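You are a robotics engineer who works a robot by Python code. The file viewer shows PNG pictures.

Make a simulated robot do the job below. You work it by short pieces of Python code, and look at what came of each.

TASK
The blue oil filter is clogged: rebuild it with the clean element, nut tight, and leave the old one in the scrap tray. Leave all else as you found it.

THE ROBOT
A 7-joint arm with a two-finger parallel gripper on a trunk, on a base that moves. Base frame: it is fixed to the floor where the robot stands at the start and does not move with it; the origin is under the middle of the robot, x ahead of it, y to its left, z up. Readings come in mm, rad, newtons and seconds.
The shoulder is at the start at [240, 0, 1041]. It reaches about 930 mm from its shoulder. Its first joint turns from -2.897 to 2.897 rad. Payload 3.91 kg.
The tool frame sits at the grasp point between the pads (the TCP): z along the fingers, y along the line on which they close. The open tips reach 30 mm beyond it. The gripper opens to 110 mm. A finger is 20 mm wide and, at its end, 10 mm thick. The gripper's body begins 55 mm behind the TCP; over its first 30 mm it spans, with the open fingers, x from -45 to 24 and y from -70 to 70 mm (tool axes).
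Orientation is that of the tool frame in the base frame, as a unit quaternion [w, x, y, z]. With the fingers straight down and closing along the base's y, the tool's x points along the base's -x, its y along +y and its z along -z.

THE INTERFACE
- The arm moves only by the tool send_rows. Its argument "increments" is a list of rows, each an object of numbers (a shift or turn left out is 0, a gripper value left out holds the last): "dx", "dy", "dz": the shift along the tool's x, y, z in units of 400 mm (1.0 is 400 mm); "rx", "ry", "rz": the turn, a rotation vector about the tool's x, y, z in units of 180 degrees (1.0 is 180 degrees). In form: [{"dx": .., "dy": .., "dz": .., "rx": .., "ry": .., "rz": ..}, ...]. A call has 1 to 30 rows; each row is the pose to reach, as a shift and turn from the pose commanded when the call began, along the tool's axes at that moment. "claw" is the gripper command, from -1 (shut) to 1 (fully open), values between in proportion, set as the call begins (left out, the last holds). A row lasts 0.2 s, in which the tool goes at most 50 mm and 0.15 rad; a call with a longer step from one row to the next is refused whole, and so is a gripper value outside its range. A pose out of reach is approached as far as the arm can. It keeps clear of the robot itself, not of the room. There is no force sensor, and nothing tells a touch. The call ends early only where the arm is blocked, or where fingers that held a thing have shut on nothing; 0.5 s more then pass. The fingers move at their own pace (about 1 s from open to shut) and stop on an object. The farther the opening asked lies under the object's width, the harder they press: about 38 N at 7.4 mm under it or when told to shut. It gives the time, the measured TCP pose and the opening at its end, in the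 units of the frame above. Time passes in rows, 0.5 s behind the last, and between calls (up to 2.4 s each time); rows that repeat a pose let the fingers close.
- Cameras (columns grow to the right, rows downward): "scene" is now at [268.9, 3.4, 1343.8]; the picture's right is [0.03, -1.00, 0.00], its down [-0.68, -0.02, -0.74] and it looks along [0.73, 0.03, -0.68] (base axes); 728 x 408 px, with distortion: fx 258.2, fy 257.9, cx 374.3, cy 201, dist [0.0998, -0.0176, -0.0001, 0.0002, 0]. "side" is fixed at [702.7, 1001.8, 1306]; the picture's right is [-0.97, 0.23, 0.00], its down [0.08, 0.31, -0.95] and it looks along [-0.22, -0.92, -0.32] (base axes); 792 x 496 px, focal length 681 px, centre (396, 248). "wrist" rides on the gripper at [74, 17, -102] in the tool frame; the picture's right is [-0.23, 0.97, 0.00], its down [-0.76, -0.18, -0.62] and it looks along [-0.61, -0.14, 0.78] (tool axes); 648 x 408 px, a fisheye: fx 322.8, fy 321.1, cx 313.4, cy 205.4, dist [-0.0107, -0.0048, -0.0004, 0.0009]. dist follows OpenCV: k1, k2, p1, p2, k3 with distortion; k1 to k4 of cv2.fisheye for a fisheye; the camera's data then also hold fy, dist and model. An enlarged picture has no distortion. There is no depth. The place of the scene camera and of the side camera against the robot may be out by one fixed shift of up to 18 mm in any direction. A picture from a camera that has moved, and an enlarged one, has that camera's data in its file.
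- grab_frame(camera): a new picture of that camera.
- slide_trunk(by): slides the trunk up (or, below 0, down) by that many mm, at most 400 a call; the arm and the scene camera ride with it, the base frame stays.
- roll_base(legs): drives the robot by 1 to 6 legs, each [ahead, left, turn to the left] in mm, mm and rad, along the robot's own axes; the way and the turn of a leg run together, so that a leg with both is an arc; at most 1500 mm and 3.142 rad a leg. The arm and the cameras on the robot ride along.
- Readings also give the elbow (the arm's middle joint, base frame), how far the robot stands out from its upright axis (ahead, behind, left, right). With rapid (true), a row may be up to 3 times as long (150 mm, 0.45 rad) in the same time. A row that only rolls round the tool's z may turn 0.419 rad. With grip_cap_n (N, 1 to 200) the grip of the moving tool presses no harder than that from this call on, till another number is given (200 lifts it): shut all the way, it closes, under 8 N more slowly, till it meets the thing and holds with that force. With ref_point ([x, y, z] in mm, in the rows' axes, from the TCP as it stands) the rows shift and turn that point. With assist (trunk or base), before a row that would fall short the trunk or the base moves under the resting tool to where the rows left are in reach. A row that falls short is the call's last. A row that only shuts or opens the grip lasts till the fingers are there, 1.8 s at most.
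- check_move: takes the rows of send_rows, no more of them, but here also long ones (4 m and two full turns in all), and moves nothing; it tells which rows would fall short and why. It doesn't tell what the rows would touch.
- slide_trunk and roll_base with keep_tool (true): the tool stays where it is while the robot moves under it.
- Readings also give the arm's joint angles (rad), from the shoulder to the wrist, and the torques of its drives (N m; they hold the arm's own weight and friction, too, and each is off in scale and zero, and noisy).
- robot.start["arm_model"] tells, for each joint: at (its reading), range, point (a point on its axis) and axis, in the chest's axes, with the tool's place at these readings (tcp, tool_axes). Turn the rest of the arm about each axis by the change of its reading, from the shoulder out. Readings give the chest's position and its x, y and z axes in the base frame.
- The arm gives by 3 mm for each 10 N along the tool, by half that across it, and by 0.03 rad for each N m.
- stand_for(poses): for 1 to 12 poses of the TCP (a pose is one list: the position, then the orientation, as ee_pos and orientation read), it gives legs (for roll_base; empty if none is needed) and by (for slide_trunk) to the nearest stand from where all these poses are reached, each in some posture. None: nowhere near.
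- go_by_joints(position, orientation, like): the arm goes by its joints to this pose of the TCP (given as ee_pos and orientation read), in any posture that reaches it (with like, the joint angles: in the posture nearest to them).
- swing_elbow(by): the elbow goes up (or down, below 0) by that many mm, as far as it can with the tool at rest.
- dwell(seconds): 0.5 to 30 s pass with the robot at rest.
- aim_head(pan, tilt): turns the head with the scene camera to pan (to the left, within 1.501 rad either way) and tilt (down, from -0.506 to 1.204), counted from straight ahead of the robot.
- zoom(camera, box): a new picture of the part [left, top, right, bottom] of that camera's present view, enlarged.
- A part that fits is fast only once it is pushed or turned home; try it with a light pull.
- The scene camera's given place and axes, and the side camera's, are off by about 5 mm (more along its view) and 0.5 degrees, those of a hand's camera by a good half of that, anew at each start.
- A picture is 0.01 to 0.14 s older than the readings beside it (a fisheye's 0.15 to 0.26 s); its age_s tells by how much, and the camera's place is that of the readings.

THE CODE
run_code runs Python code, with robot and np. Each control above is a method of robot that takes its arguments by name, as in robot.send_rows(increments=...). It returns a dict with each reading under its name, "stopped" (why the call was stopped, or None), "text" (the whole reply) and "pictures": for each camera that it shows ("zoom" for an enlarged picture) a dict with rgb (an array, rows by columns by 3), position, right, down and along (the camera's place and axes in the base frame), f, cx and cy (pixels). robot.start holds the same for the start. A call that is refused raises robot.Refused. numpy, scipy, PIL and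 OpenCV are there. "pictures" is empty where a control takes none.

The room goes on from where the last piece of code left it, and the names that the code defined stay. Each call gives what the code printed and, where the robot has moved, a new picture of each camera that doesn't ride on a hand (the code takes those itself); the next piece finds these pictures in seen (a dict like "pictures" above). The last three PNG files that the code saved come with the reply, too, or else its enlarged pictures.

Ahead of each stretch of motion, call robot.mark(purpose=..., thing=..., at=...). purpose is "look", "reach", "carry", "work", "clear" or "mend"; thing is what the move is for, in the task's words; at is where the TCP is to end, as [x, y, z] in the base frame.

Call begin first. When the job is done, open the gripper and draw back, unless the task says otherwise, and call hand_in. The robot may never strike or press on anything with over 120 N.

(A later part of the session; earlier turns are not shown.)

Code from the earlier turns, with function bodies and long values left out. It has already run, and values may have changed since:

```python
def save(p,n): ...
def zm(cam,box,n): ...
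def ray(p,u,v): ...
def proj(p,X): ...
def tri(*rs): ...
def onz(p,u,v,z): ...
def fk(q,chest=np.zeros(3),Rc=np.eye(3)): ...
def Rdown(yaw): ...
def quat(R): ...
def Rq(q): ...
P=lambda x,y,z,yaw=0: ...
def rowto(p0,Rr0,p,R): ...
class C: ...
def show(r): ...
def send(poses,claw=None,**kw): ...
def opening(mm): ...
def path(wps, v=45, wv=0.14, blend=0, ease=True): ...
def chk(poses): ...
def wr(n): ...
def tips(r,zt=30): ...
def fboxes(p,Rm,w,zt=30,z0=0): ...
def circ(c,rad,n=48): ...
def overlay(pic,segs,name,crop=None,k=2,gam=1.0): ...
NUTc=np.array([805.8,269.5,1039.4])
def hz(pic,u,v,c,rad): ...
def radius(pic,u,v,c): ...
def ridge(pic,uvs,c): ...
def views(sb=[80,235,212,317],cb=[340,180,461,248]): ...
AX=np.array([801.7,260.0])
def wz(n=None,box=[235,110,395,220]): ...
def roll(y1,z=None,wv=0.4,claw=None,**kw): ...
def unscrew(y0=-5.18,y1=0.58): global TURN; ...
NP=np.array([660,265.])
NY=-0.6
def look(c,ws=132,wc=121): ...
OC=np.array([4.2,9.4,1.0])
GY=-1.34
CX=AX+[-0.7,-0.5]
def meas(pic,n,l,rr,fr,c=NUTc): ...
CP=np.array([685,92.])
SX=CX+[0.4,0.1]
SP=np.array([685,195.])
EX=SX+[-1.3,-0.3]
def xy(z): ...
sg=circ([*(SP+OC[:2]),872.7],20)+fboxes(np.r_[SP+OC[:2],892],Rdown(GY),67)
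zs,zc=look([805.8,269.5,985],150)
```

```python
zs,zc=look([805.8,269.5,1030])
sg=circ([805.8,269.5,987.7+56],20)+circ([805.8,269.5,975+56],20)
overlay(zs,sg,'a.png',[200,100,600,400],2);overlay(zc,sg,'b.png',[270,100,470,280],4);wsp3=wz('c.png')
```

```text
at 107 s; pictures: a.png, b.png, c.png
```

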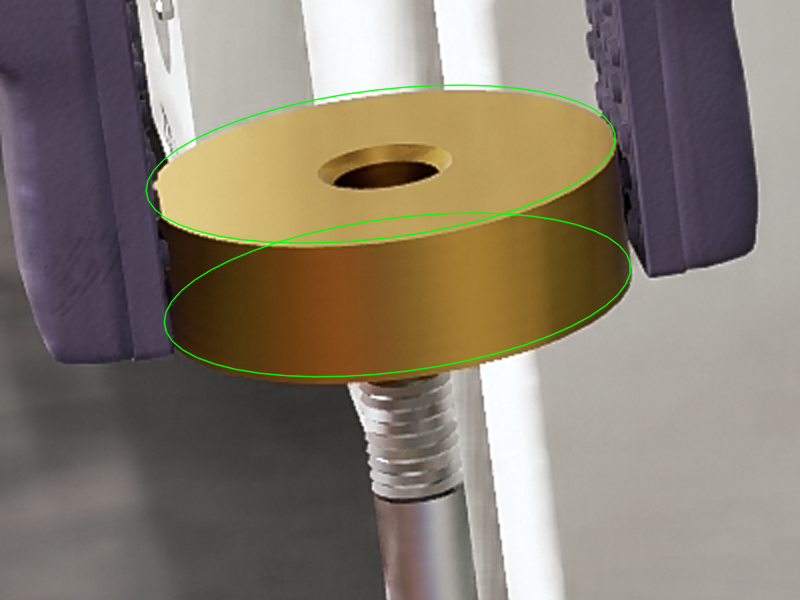

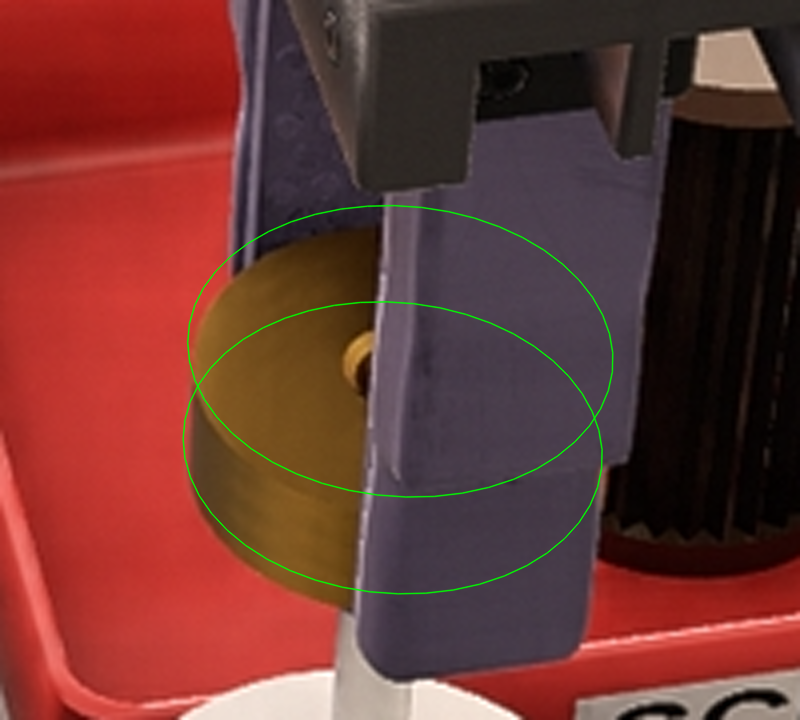

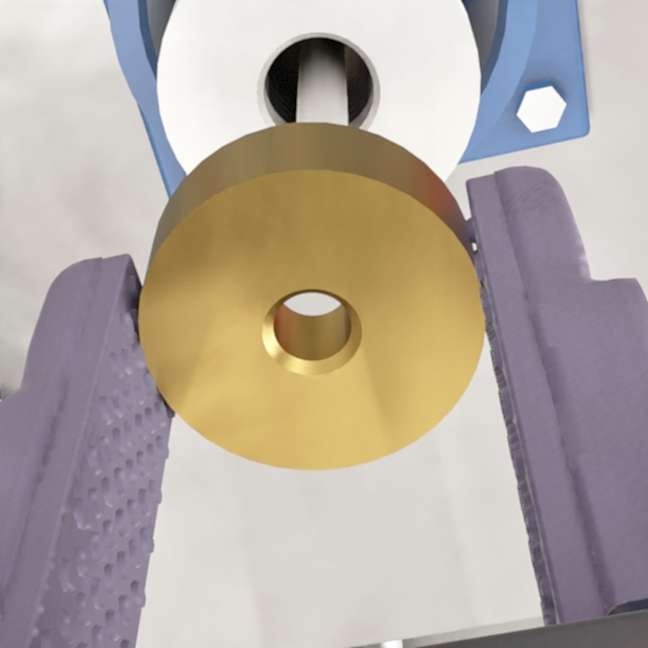

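```python
S2=SX+[0.5,0.3]
r=send([([*S2,z],GY) for z in (1057,1052,1044,1030,1016)]+[([*SX,1008],GY),([*SX,1004.5],GY)])
zs,zc=look([805.8,269.5,990])
sg=circ([805.8,269.5,987.7],20)+circ([805.8,269.5,975],20)
overlay(zs,sg,'a.png',None,1);wz('c.png')
```

```text
t 109.1 stopped None ee [800.8, 261.7, 1005.5] err [-0.6  2.1  1. ] rot err [ 0.004 -0.001  0.002] yaw -1.34 w 38.9
   q [1.084, 1.74, -1.504, 1.962, -1.386, 1.562, -0.916] tau [-0.28, 10.54, 6.43, -0.54, -0.04, -0.02, 0.14] elbow [545.1, 0.4, 1206.6]
at 109 s; pictures: scene, side, a.png, c.png
```

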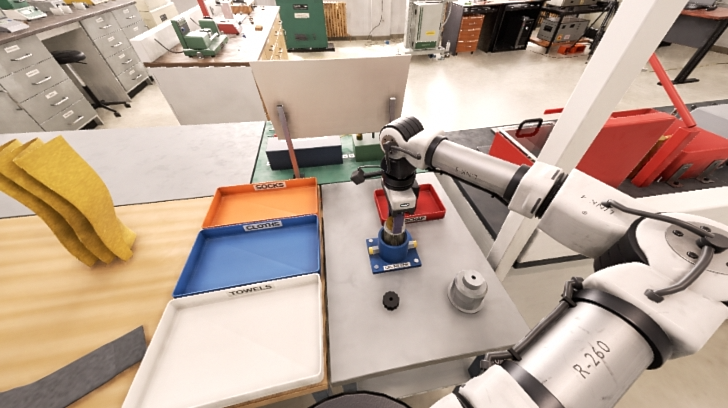

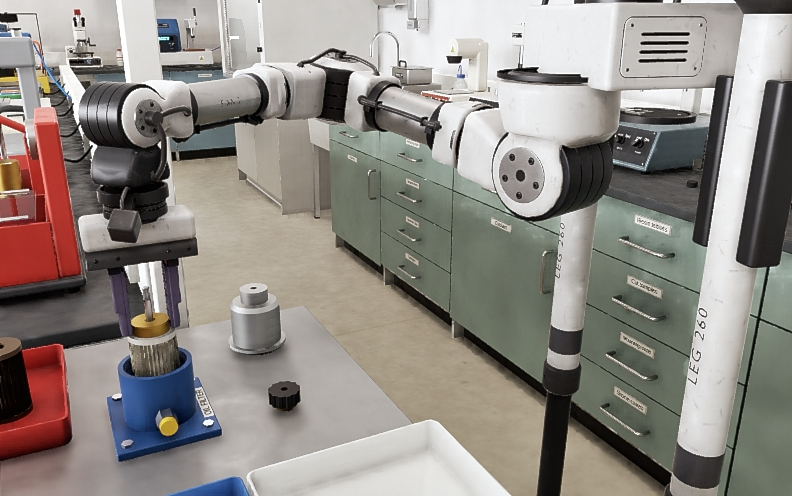

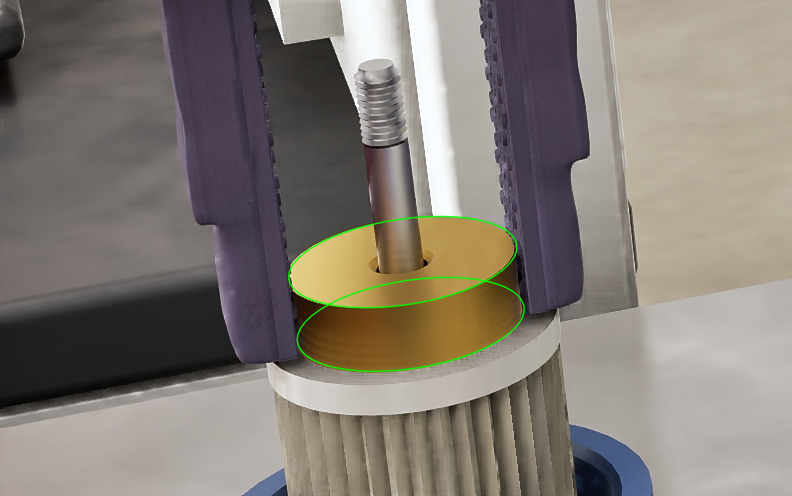

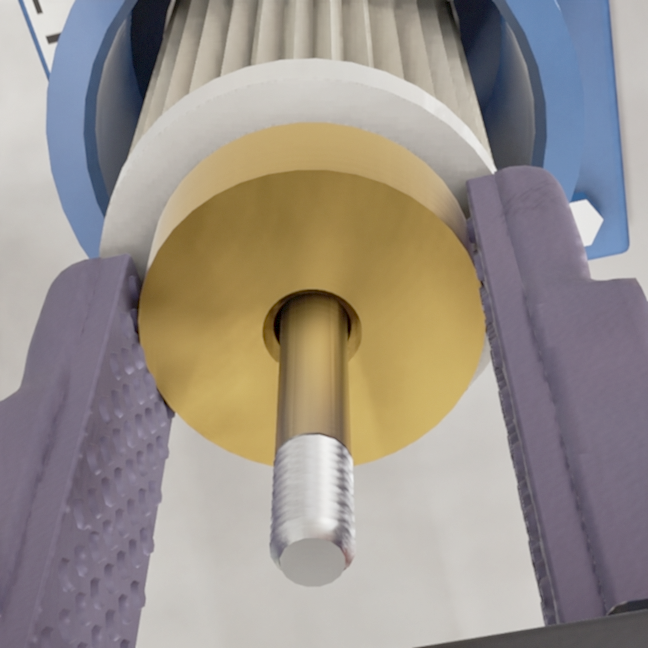

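```python
robot.mark(purpose='clear',thing='brass spacer',at=[*SX,1070])
send([(C.p,GY)],claw=opening(58))
robot.mark(purpose='reach',thing='cover of the blue oil filter',at=[*CP,962])
r=send(path([([*SX,1078],GY),([*(CP+[20,28]),1062],GY),([*CP,1015],GY),([*CP,968],GY)],blend=[26,40,18],v=42)+[(np.array([*CP,962]),GY)])
zs,zc=look([*(CP+OC[:2]),930],132)
sg=circ([*(CP+OC[:2]),947.7],19)+fboxes(np.r_[CP+OC[:2],963.5],Rdown(GY),59)
overlay(zs,sg,'a.png',None,1);overlay(zc,sg,'b.png',None,1);wz('c.png')
```

```text
t 109.8 stopped None ee [801.2, 262.0, 1004.7] err [-0.2  2.4  0.2] rot err [0.004 0.002 0.002] yaw -1.34 w 58.2
   q [1.084, 1.738, -1.508, 1.963, -1.388, 1.56, -0.916] tau [1.06, 11.23, 7.44, -0.34, 0.12, -0.01, 0.05] elbow [545.1, 0.4, 1206.6]
t 112.1 stopped None ee [684.6, 94.2, 962.5] err [-0.4  2.2  0.5] rot err [ 0.004 -0.001  0.002] yaw -1.34 w 58.2
   q [1.646, 1.604, -1.513, 2.18, -1.506, 1.595, -1.264] tau [0.06, 10.06, 7.13, -0.13, -0.02, 0.0, 0.12] elbow [359.9, -60.1, 1154.8]
at 112 s; pictures: scene, side, a.png, b.png, c.png
```

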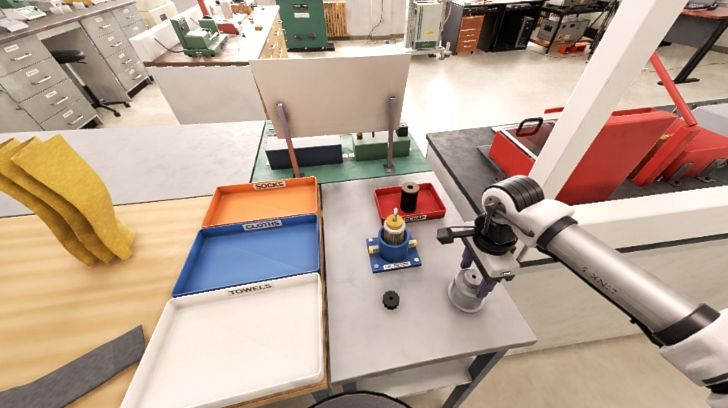

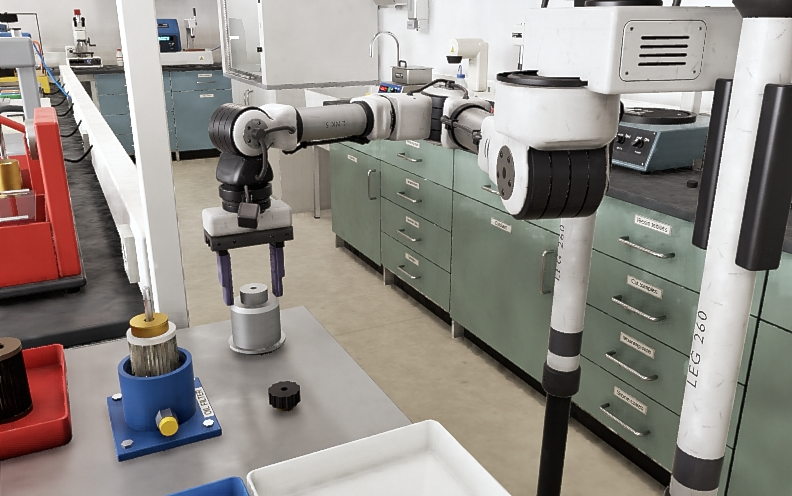

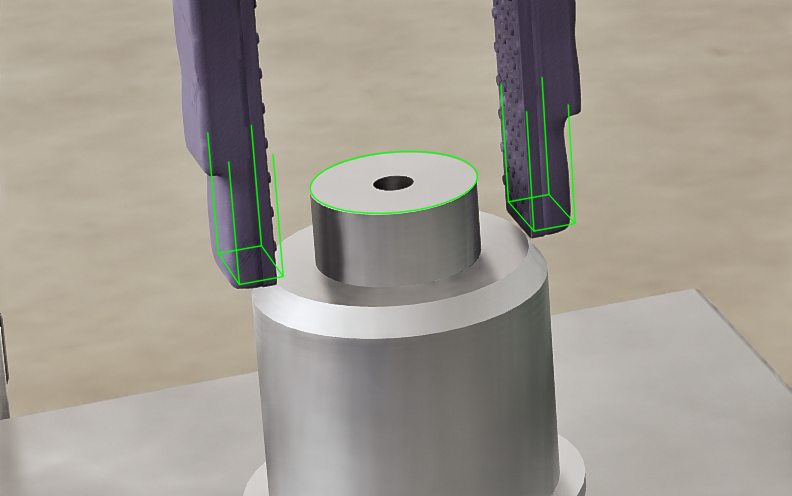

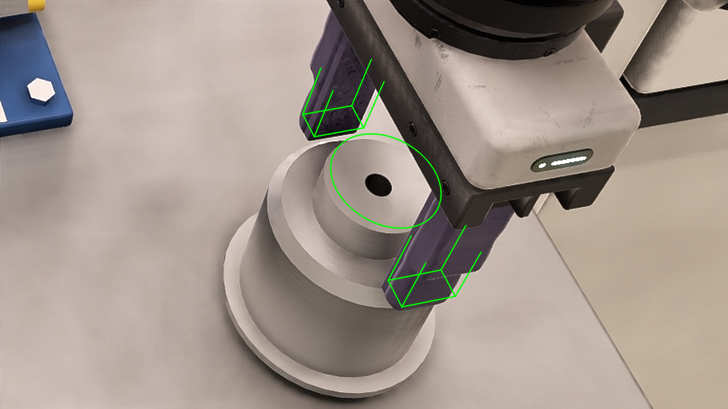

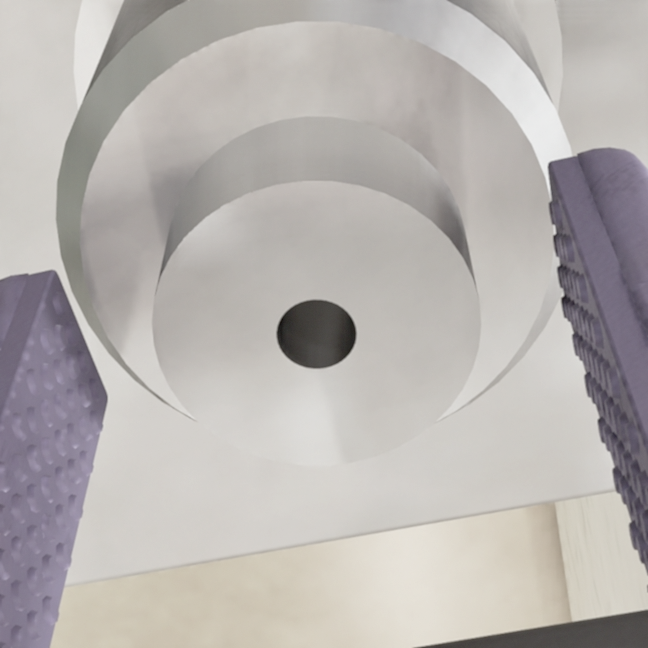

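```python
send([(C.p,GY)],claw=-1)
robot.mark(purpose='carry',thing='cover: back onto the blue oil filter',at=[*CX,1030])
ps=path([([*CP,1070],GY),([*(CP+[30,43]),1152],GY),([*CX,1156],GY),([*CX,1100],GY)],blend=[25,45,22],v=40)+[(np.array([*CX,1092]),GY)]
print(chk(ps))
r=send(ps)
zs,zc=look([805.8,269.5,1035],170,121)
dz=1092-1030
sg=circ([805.8,269.5,1015.8+dz],19)+circ([805.8,269.5,938.8+dz],39.8)
overlay(zs,sg,'a.png',[150,30,650,470],2);overlay(zc,sg,'b.png',[220,50,520,350],3);wz('c.png')
```

```text
t 113.3 stopped None ee [684.4, 94.2, 962.8] err [-0.6  2.2  0.8] rot err [ 0.006 -0.002  0.002] yaw -1.34 w 37.7
   q [1.648, 1.604, -1.513, 2.182, -1.506, 1.595, -1.264] tau [0.52, 9.46, 7.06, 0.09, -0.03, -0.12, 0.07] elbow [354.0, -59.2, 1155.2]
every row is in reach
t 116.3 stopped None ee [799.9, 259.6, 1091.7] err [-1.1  0.1 -0.3] rot err [ 0.004 -0.001 -0.003] yaw -1.34 w 37.7
   q [1.098, 1.909, -1.396, 1.888, -1.192, 1.62, -0.969] tau [0.53, 10.91, 7.9, -1.7, 0.1, -0.03, 0.0] elbow [533.7, 14.7, 1263.9]
at 116 s; pictures: scene, side, a.png, b.png, c.png
```

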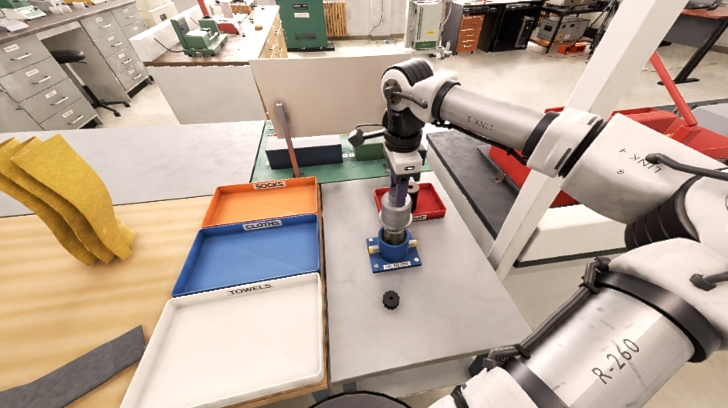

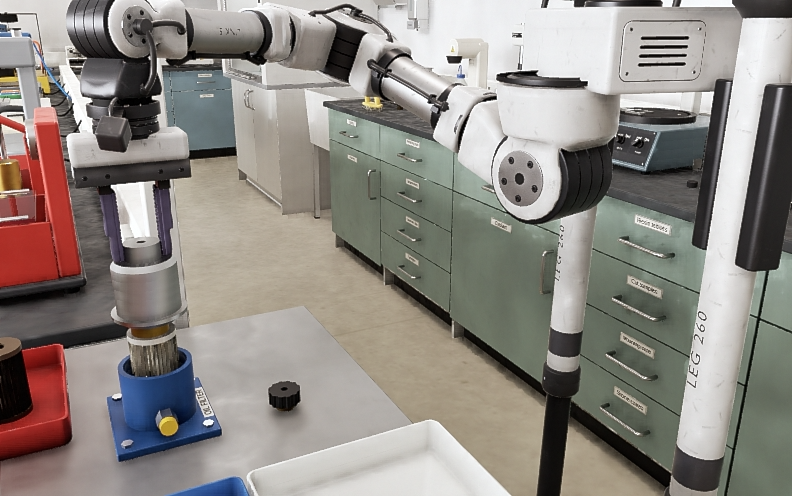

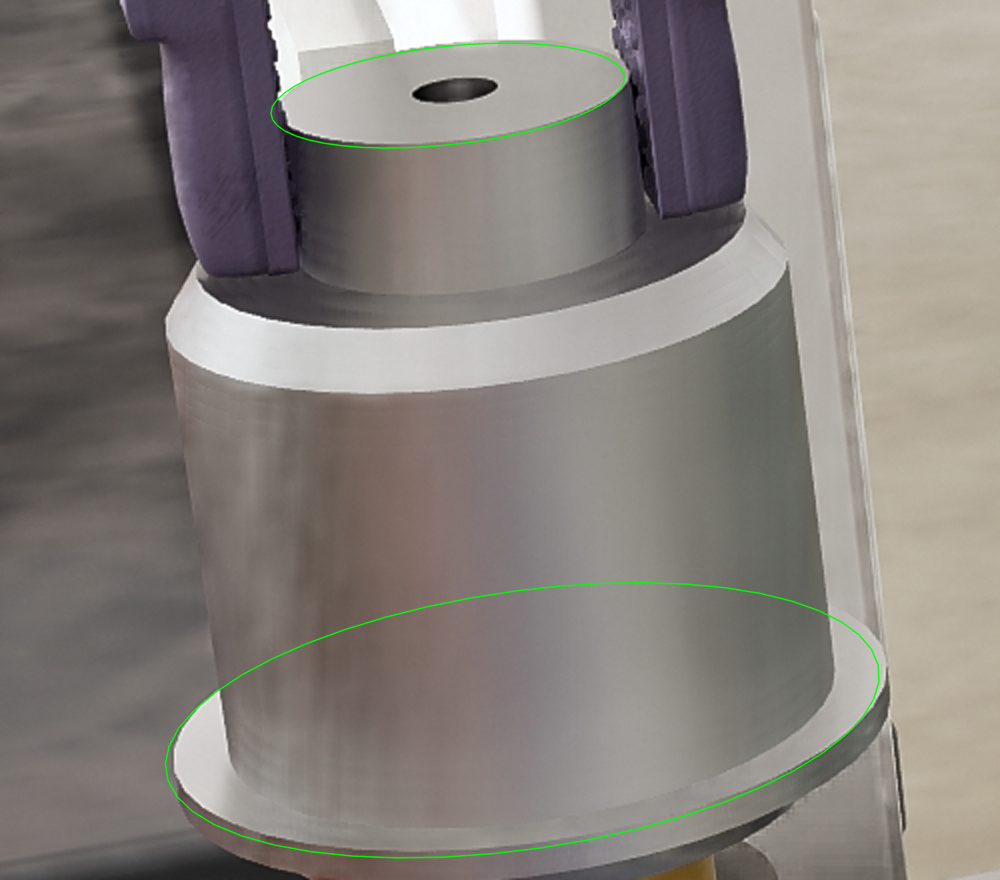

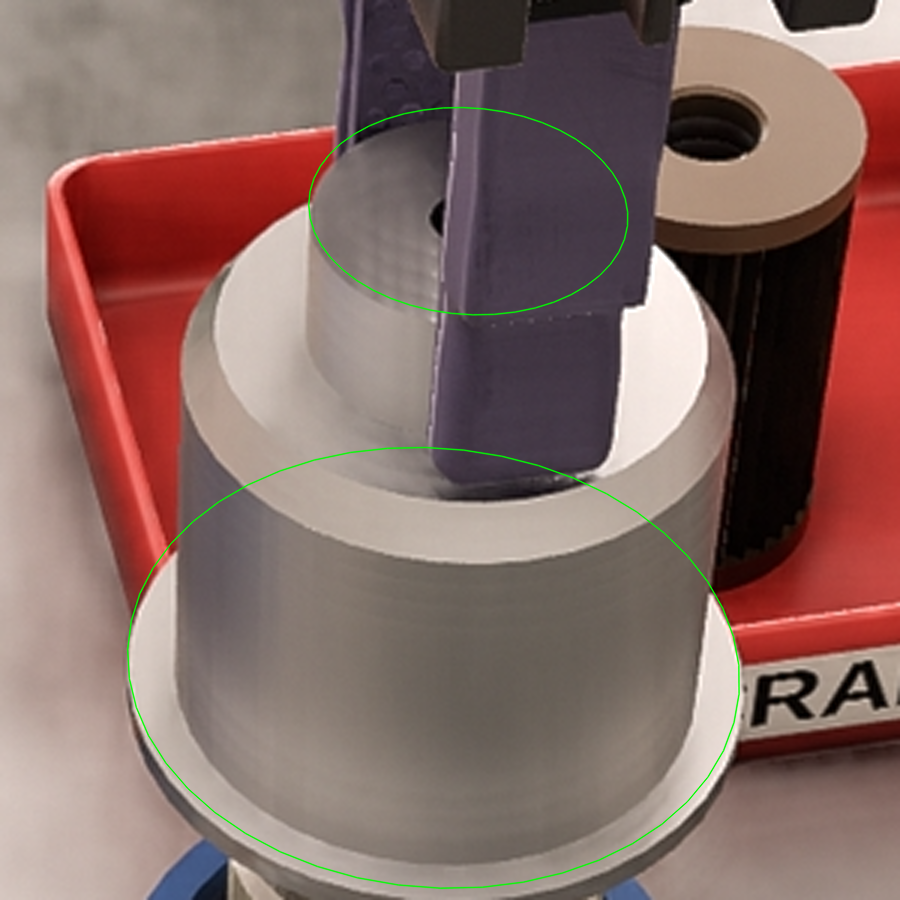

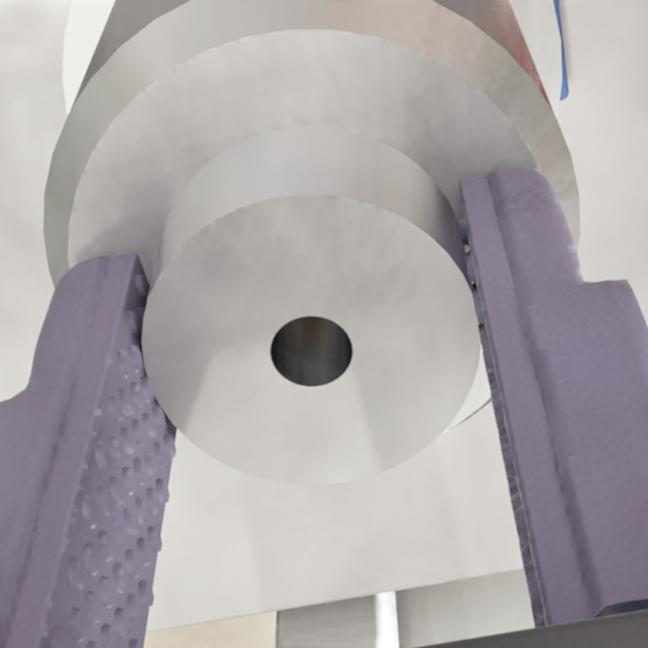

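```python
C2=CX+[0.7,0.1]
r=send([([*C2,z],GY) for z in (1085,1076,1068,1061,1054,1047)]+[([*(CX+[0.3,0]),z],GY) for z in (1040,1035,1031,1028.3)])
zs,zc=look([805.8,269.5,985],170,121)
sg=circ([805.8,269.5,1015.8],19)+circ([805.8,269.5,938.8],39.8)
overlay(zs,sg,'a.png',[150,30,650,496],2);overlay(zc,sg,'b.png',[220,50,520,380],3);wz('c.png')
```

```text
t 118.6 stopped None ee [800.6, 260.2, 1030.4] err [-0.7  0.7  2.1] rot err [ 0.004 -0.001 -0.003] yaw -1.34 w 37.7
   q [1.093, 1.838, -1.499, 1.948, -1.295, 1.534, -0.939] tau [-0.27, 10.55, 7.29, -1.12, 0.04, -0.23, -0.03] elbow [541.5, 9.9, 1237.1]
at 119 s; pictures: scene, side, a.png, b.png, c.png
```

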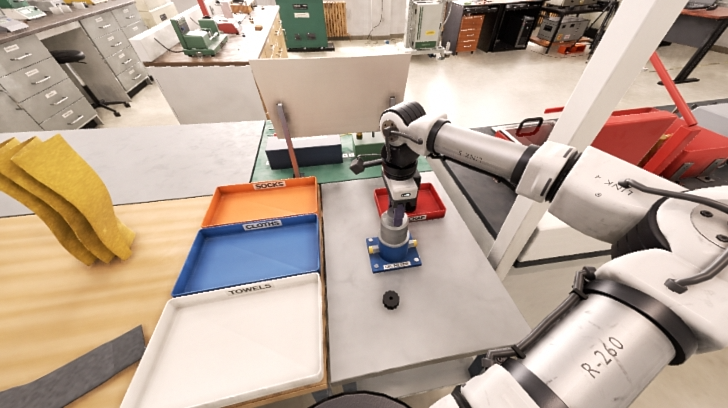

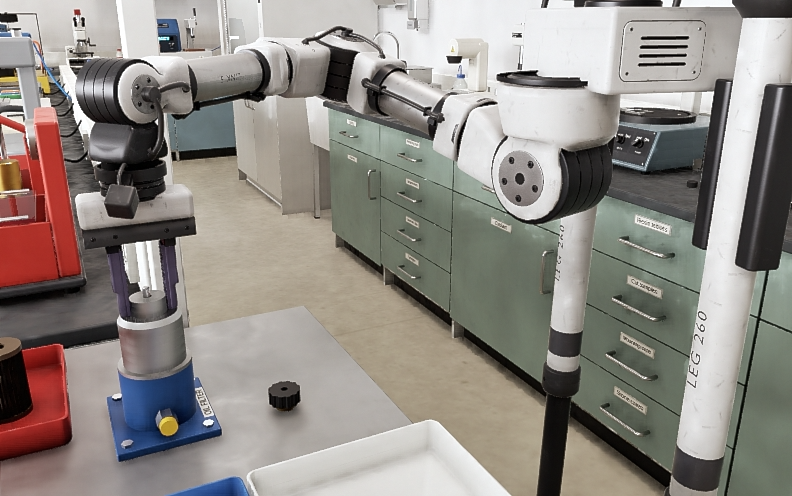

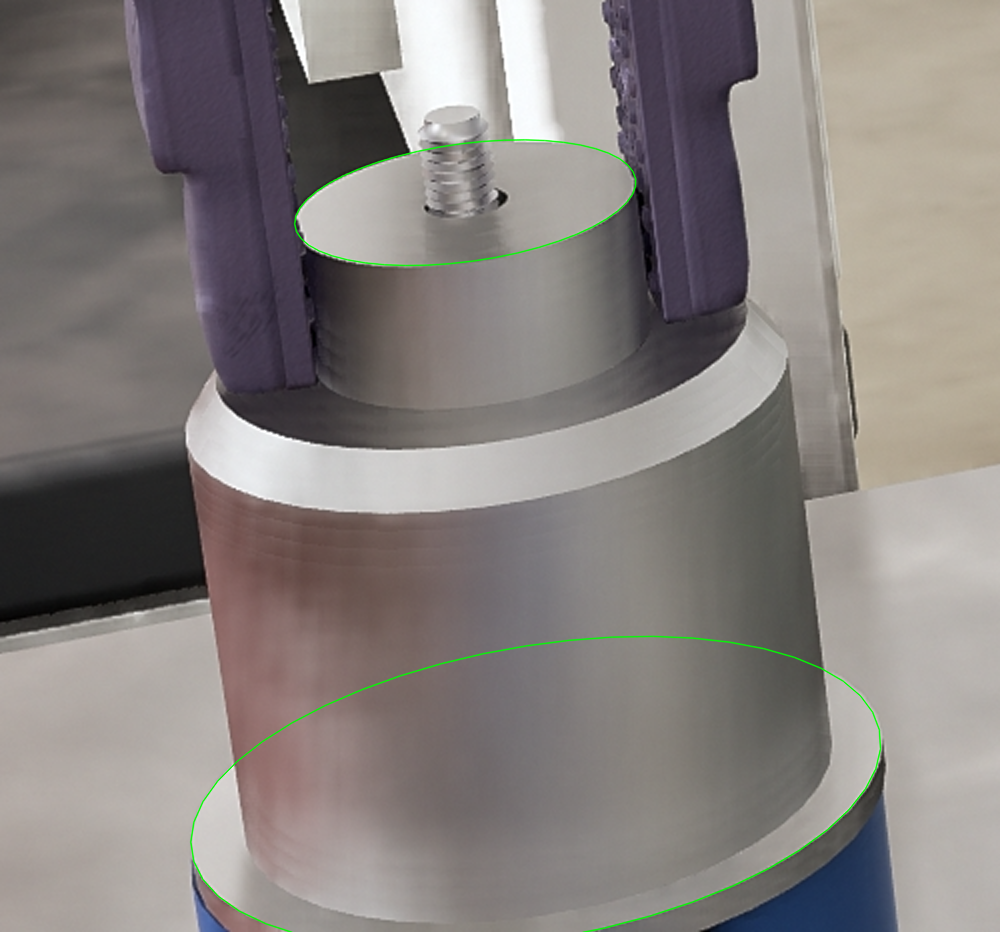

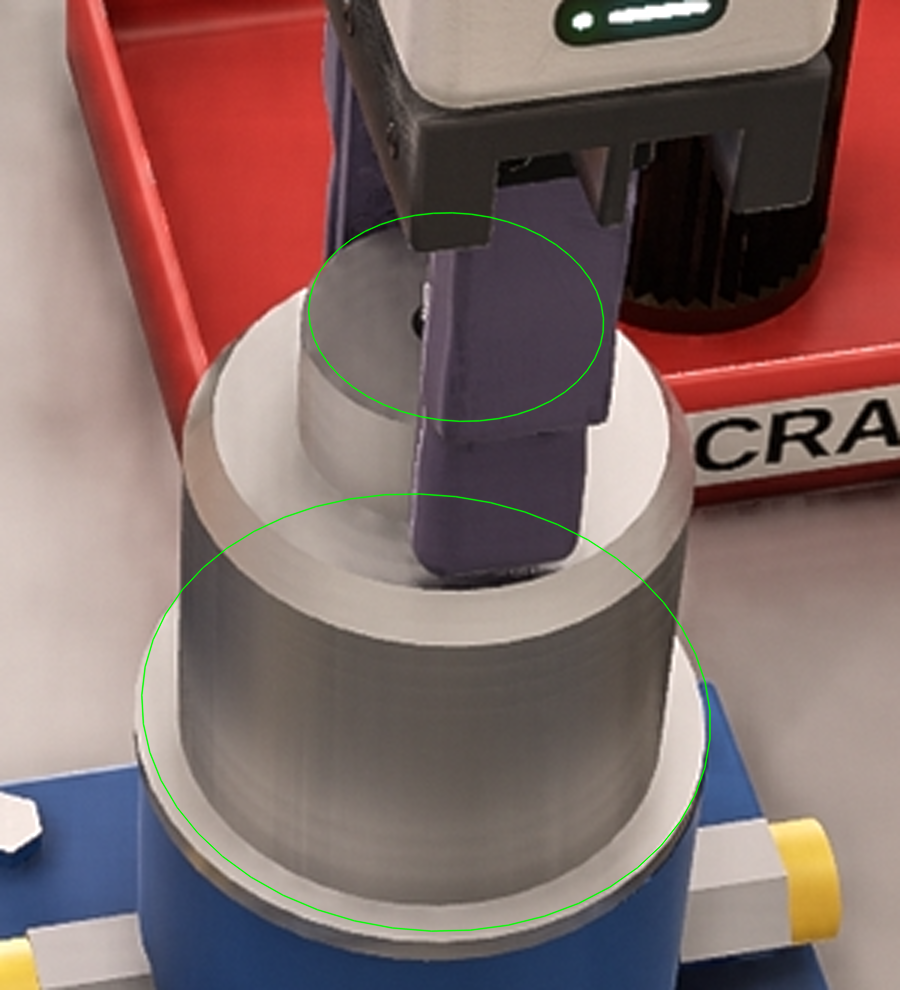

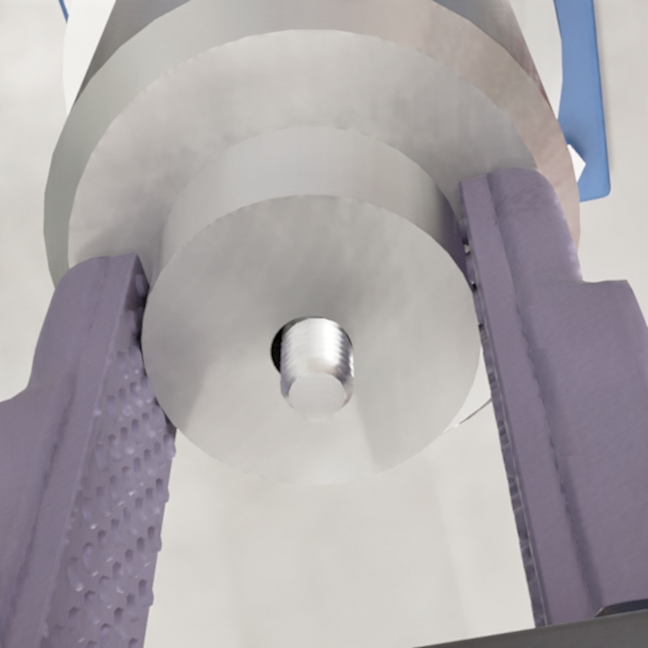

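```python
robot.mark(purpose='clear',thing='cover of the blue oil filter',at=[*CX,1070])
send([([*C.p[:2],1029.5],GY)],claw=opening(56))
robot.mark(purpose='reach',thing='nut of the blue oil filter',at=[*NP,895])
r=send(path([([*CX,1080],GY),([*(NP+[35,0]),1075],-1.0),([*NP,960],NY),([*NP,901],NY)],blend=[22,50,25],v=42)+[(np.array([*NP,895]),NY)])
zs,zc=look([664,274,875])
sg=circ([*(NP+OC[:2]),883.8],19)+fboxes(np.r_[NP+OC[:2],896.5],Rdown(NY),57)
overlay(zs,sg,'a.png',None,1);overlay(zc,sg,'b.png',None,1);wz('c.png')
```

```text
t 119.2 stopped None ee [800.7, 260.4, 1030.3] err [-0.6  0.9  0.8] rot err [ 0.006 -0.002 -0.003] yaw -1.34 w 55.7
   q [1.093, 1.838, -1.499, 1.948, -1.295, 1.532, -0.939] tau [-0.13, 10.95, 7.21, -1.98, 0.04, 0.05, 0.09] elbow [541.5, 9.9, 1237.1]
t 121.6 stopped None ee [661.3, 266.3, 895.3] err [1.3 1.3 0.3] rot err [ 0.003 -0.003 -0.001] yaw -0.6 w 55.7
   q [1.319, 1.625, -1.728, 2.435, -1.656, 1.424, -1.426] tau [0.34, 8.34, 5.74, 0.28, -0.04, -0.15, 0.13] elbow [470.8, -38.4, 1153.6]
at 122 s; pictures: scene, side, a.png, b.png, c.png
```

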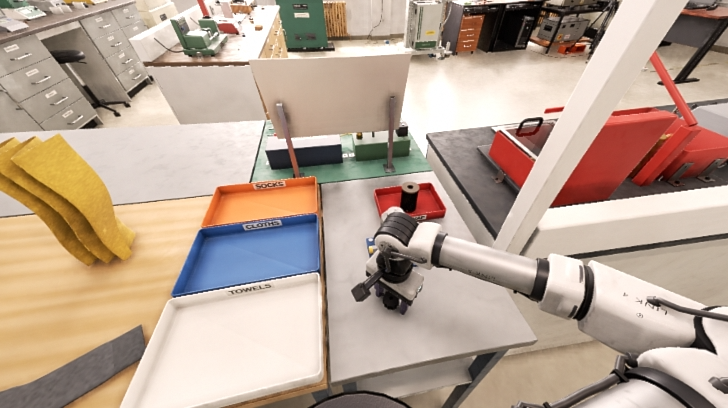

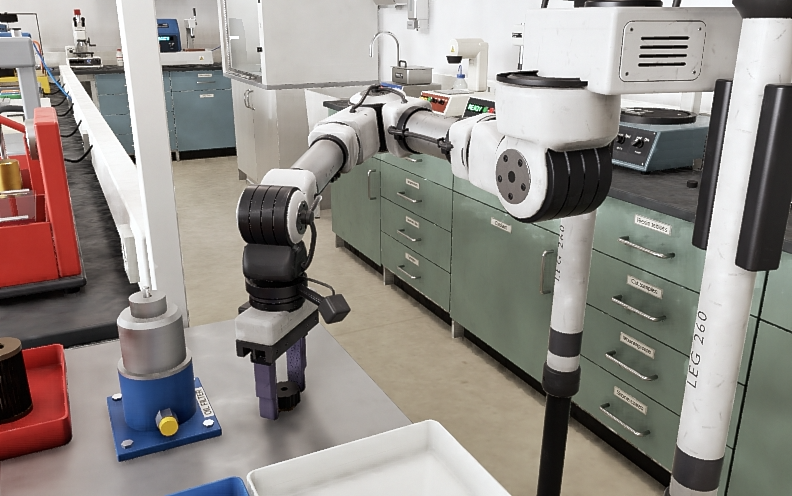

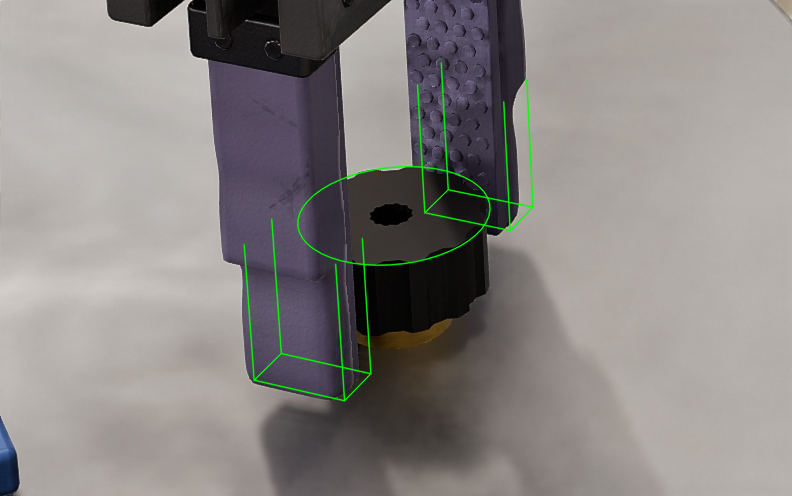

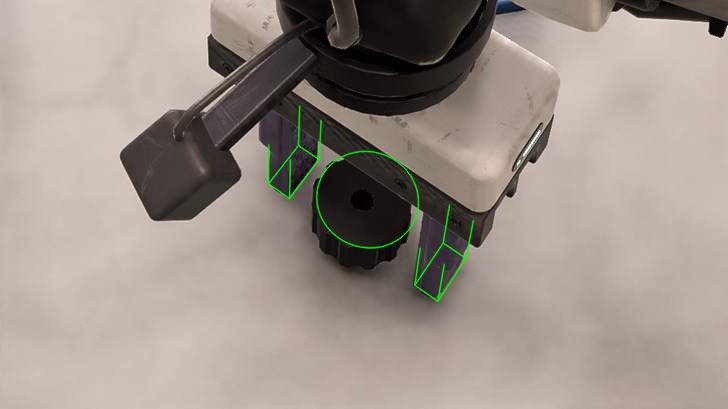

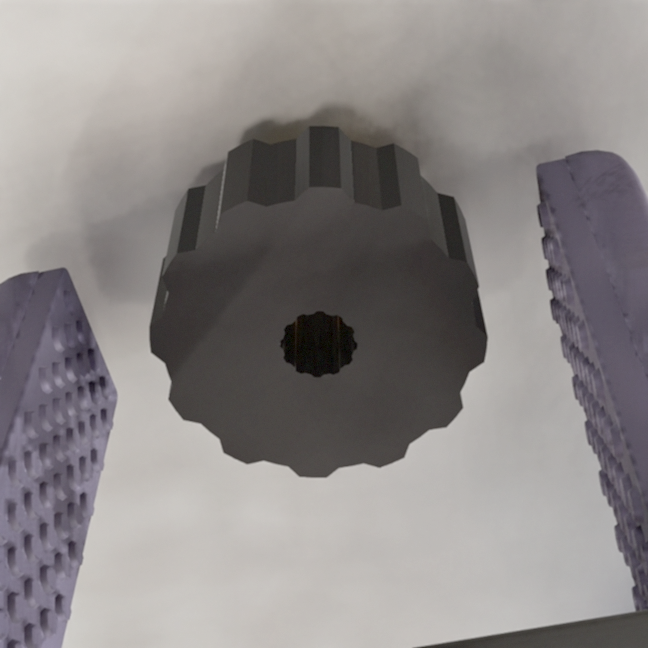

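```python
N2=NP+[-0.8,0]
send([([*N2,895],NY)],claw=-1)
robot.mark(purpose='carry',thing='nut: onto the stud of the blue oil filter',at=[*AX,1056])
ps=path([([*N2,960],-0.5),([*(NP+[20,0]),1085],0.05),([*AX,1090],0.55),([*AX,1071],0.58)],blend=[25,55,18],v=40)+[(np.array([*AX,1066]),0.58)]
print(chk(ps))
r=send(ps)
zs,zc=look([805.8,269.5,1035])
h=1066-35.2
sg=circ([806.1,269.5,h],11)+circ([806.1,269.5,h+23.7],19)+circ([805.8,269.5,1015.8],19)
overlay(zs,sg,'a.png',[200,60,600,440],2,0.7);overlay(zc,sg,'b.png',[260,100,470,310],4,0.7);wz('c.png')
```

```text
t 122.7 stopped None ee [659.8, 266.8, 895.0] err [0.6 1.8 0. ] rot err [ 0.003 -0.003 -0.001] yaw -0.6 w 36.9
   q [1.321, 1.627, -1.728, 2.438, -1.656, 1.422, -1.422] tau [0.83, 9.05, 5.73, 0.61, -0.06, 0.04, 0.05] elbow [470.8, -38.4, 1153.6]
every row is in reach
t 125.5 stopped None ee [801.5, 261.5, 1065.6] err [-0.2  1.5 -0.4] rot err [ 0.004 -0.005  0.   ] yaw 0.58 w 36.9
   q [1.073, 1.751, -1.353, 1.918, -1.326, 1.705, -2.84] tau [0.54, 11.06, 7.15, -0.93, -0.04, -0.11, 0.11] elbow [549.5, 8.9, 1212.7]
at 126 s; pictures: scene, side, a.png, b.png, c.png
```

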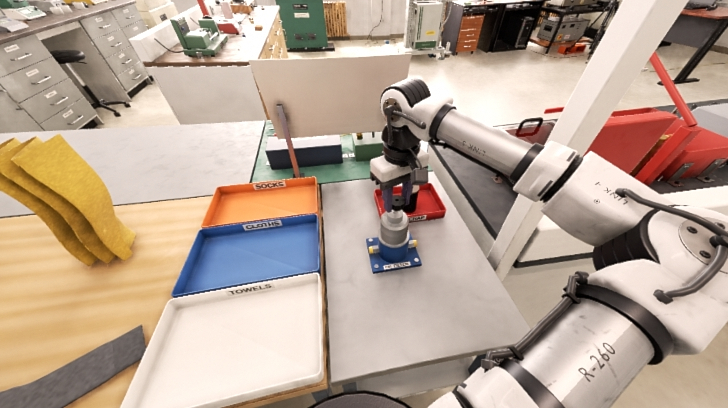

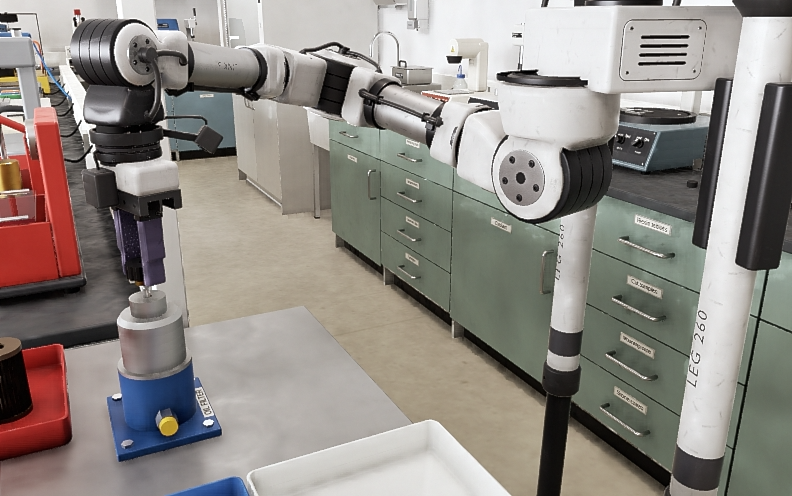

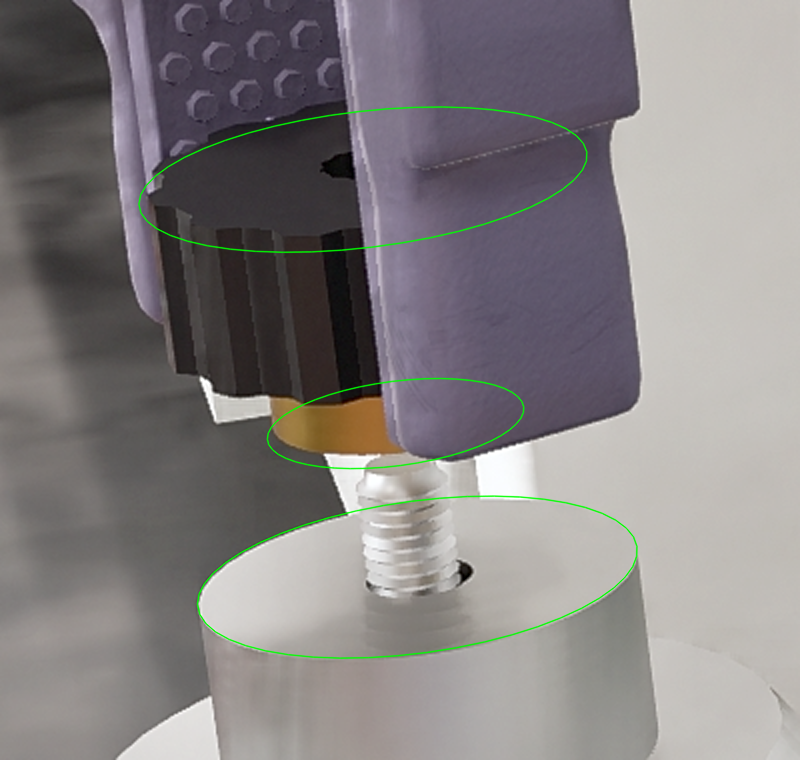

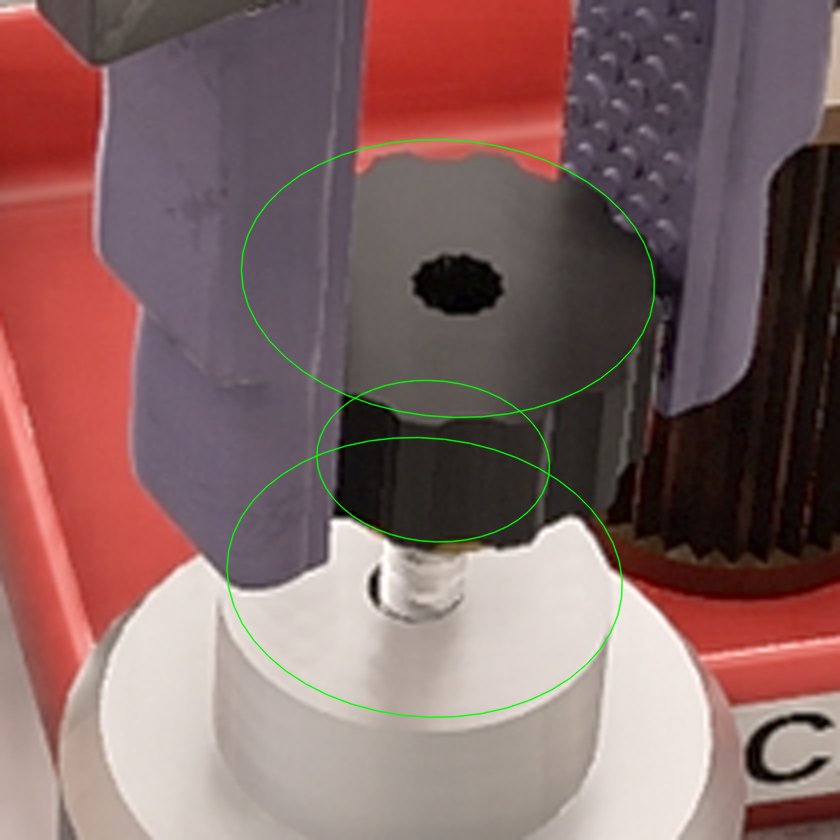

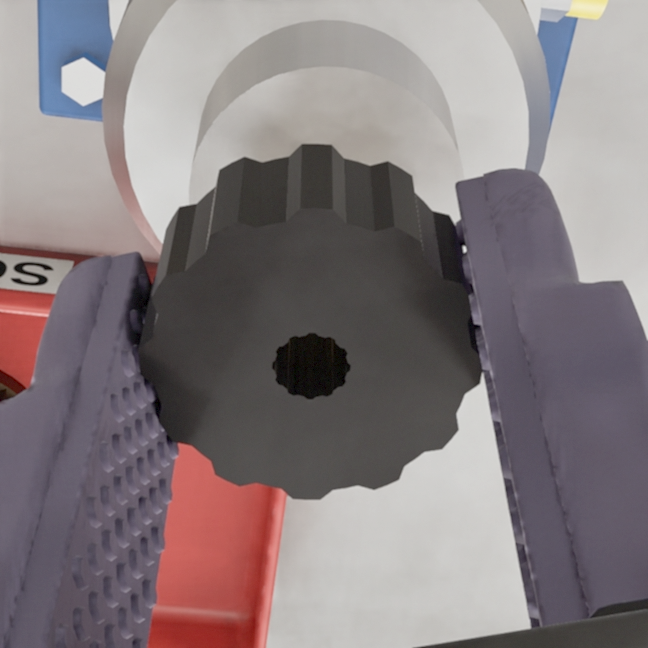

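```python
A2=AX+[0.6,0.6]
r=send([([*A2,z],0.58) for z in (1063,1060,1057)]+[([*(AX+[0.2,0.2]),1053.5],0.58)])
def nutview(h,name):
    zs,zc=views()
    overlay(zs,circ(NUTc+[0.4,0,h+0.4],19)+circ(NUTc+[0.5,0,-23.6+h],11),name,[130,100,650,470],2,0.7);return zs
nutview(5.0,'a.png')
robot.mark(purpose='work',thing='nut of the blue oil filter: screw on',at=[*AX,1050])
C0=r
```

```text
t 126.6 stopped None ee [802.2, 261.6, 1055.6] err [0.3 1.4 2.1] rot err [ 0.002 -0.008 -0.002] yaw 0.58 w 36.9
   q [1.073, 1.738, -1.37, 1.927, -1.346, 1.689, -2.834] tau [0.79, 9.96, 5.97, -1.22, -0.04, 0.24, -0.06] elbow [550.5, 5.4, 1206.8]
at 127 s; pictures: scene, side, a.png
```

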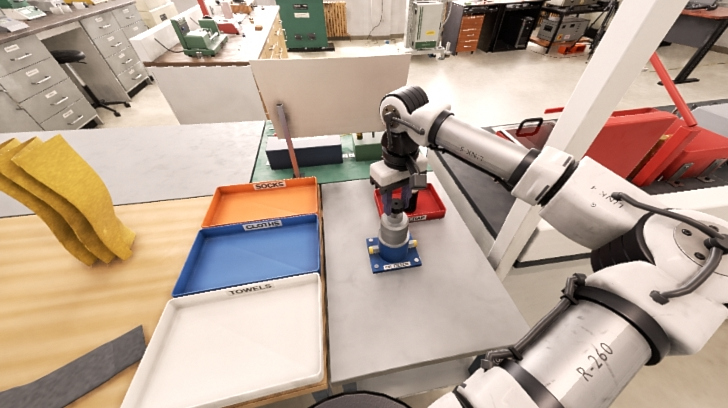

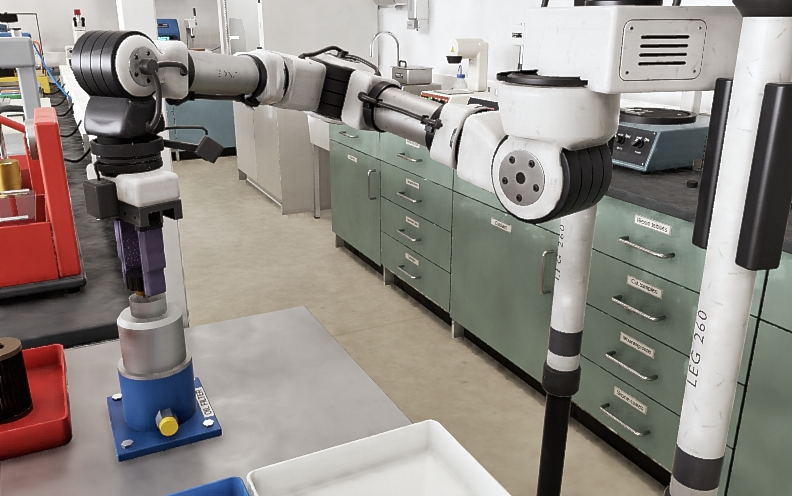

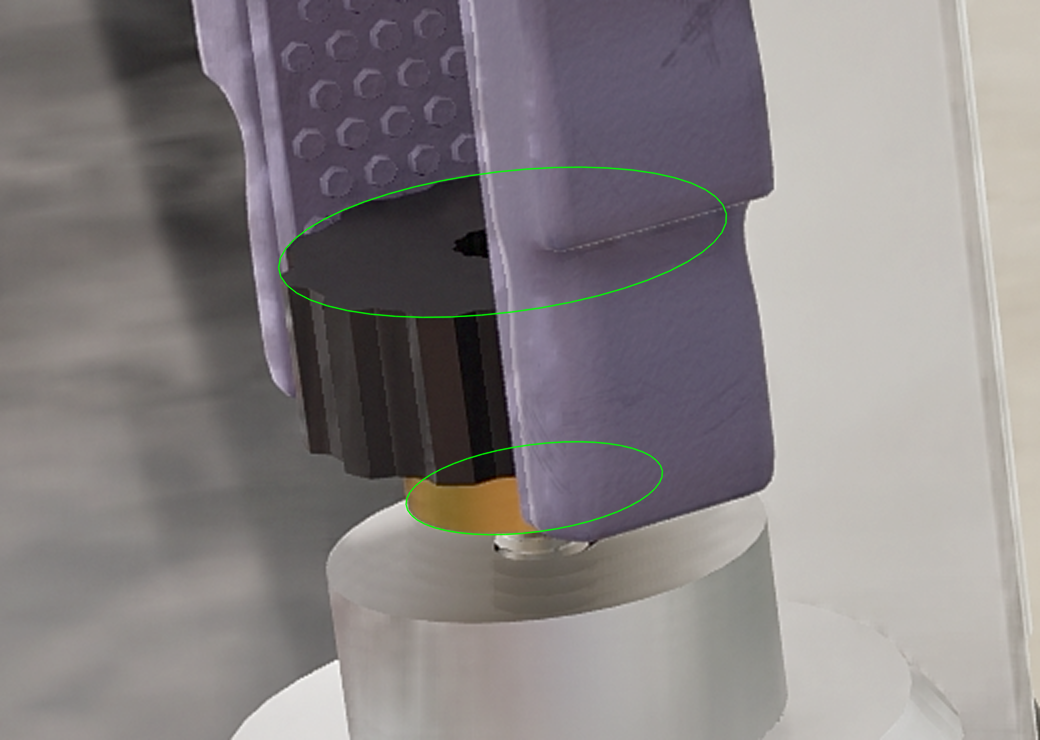

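```python
r=roll(-5.18,z=1052.5)
nutview(5.0-1.146,'a.png');wz('b.png')
```

```text
t 130.2 stopped None ee [802.1, 262.3, 1054.3] err [0.2 2.1 1.8] rot err [-0.002 -0.001 -0.   ] yaw -5.18 w 36.9
   q [1.096, 1.941, -1.508, 1.923, -1.203, 1.499, 2.866] tau [0.61, 10.04, 6.11, -1.73, 0.27, -0.02, 0.05] elbow [534.1, 21.2, 1271.7]
at 130 s; pictures: scene, side, a.png, b.png
```

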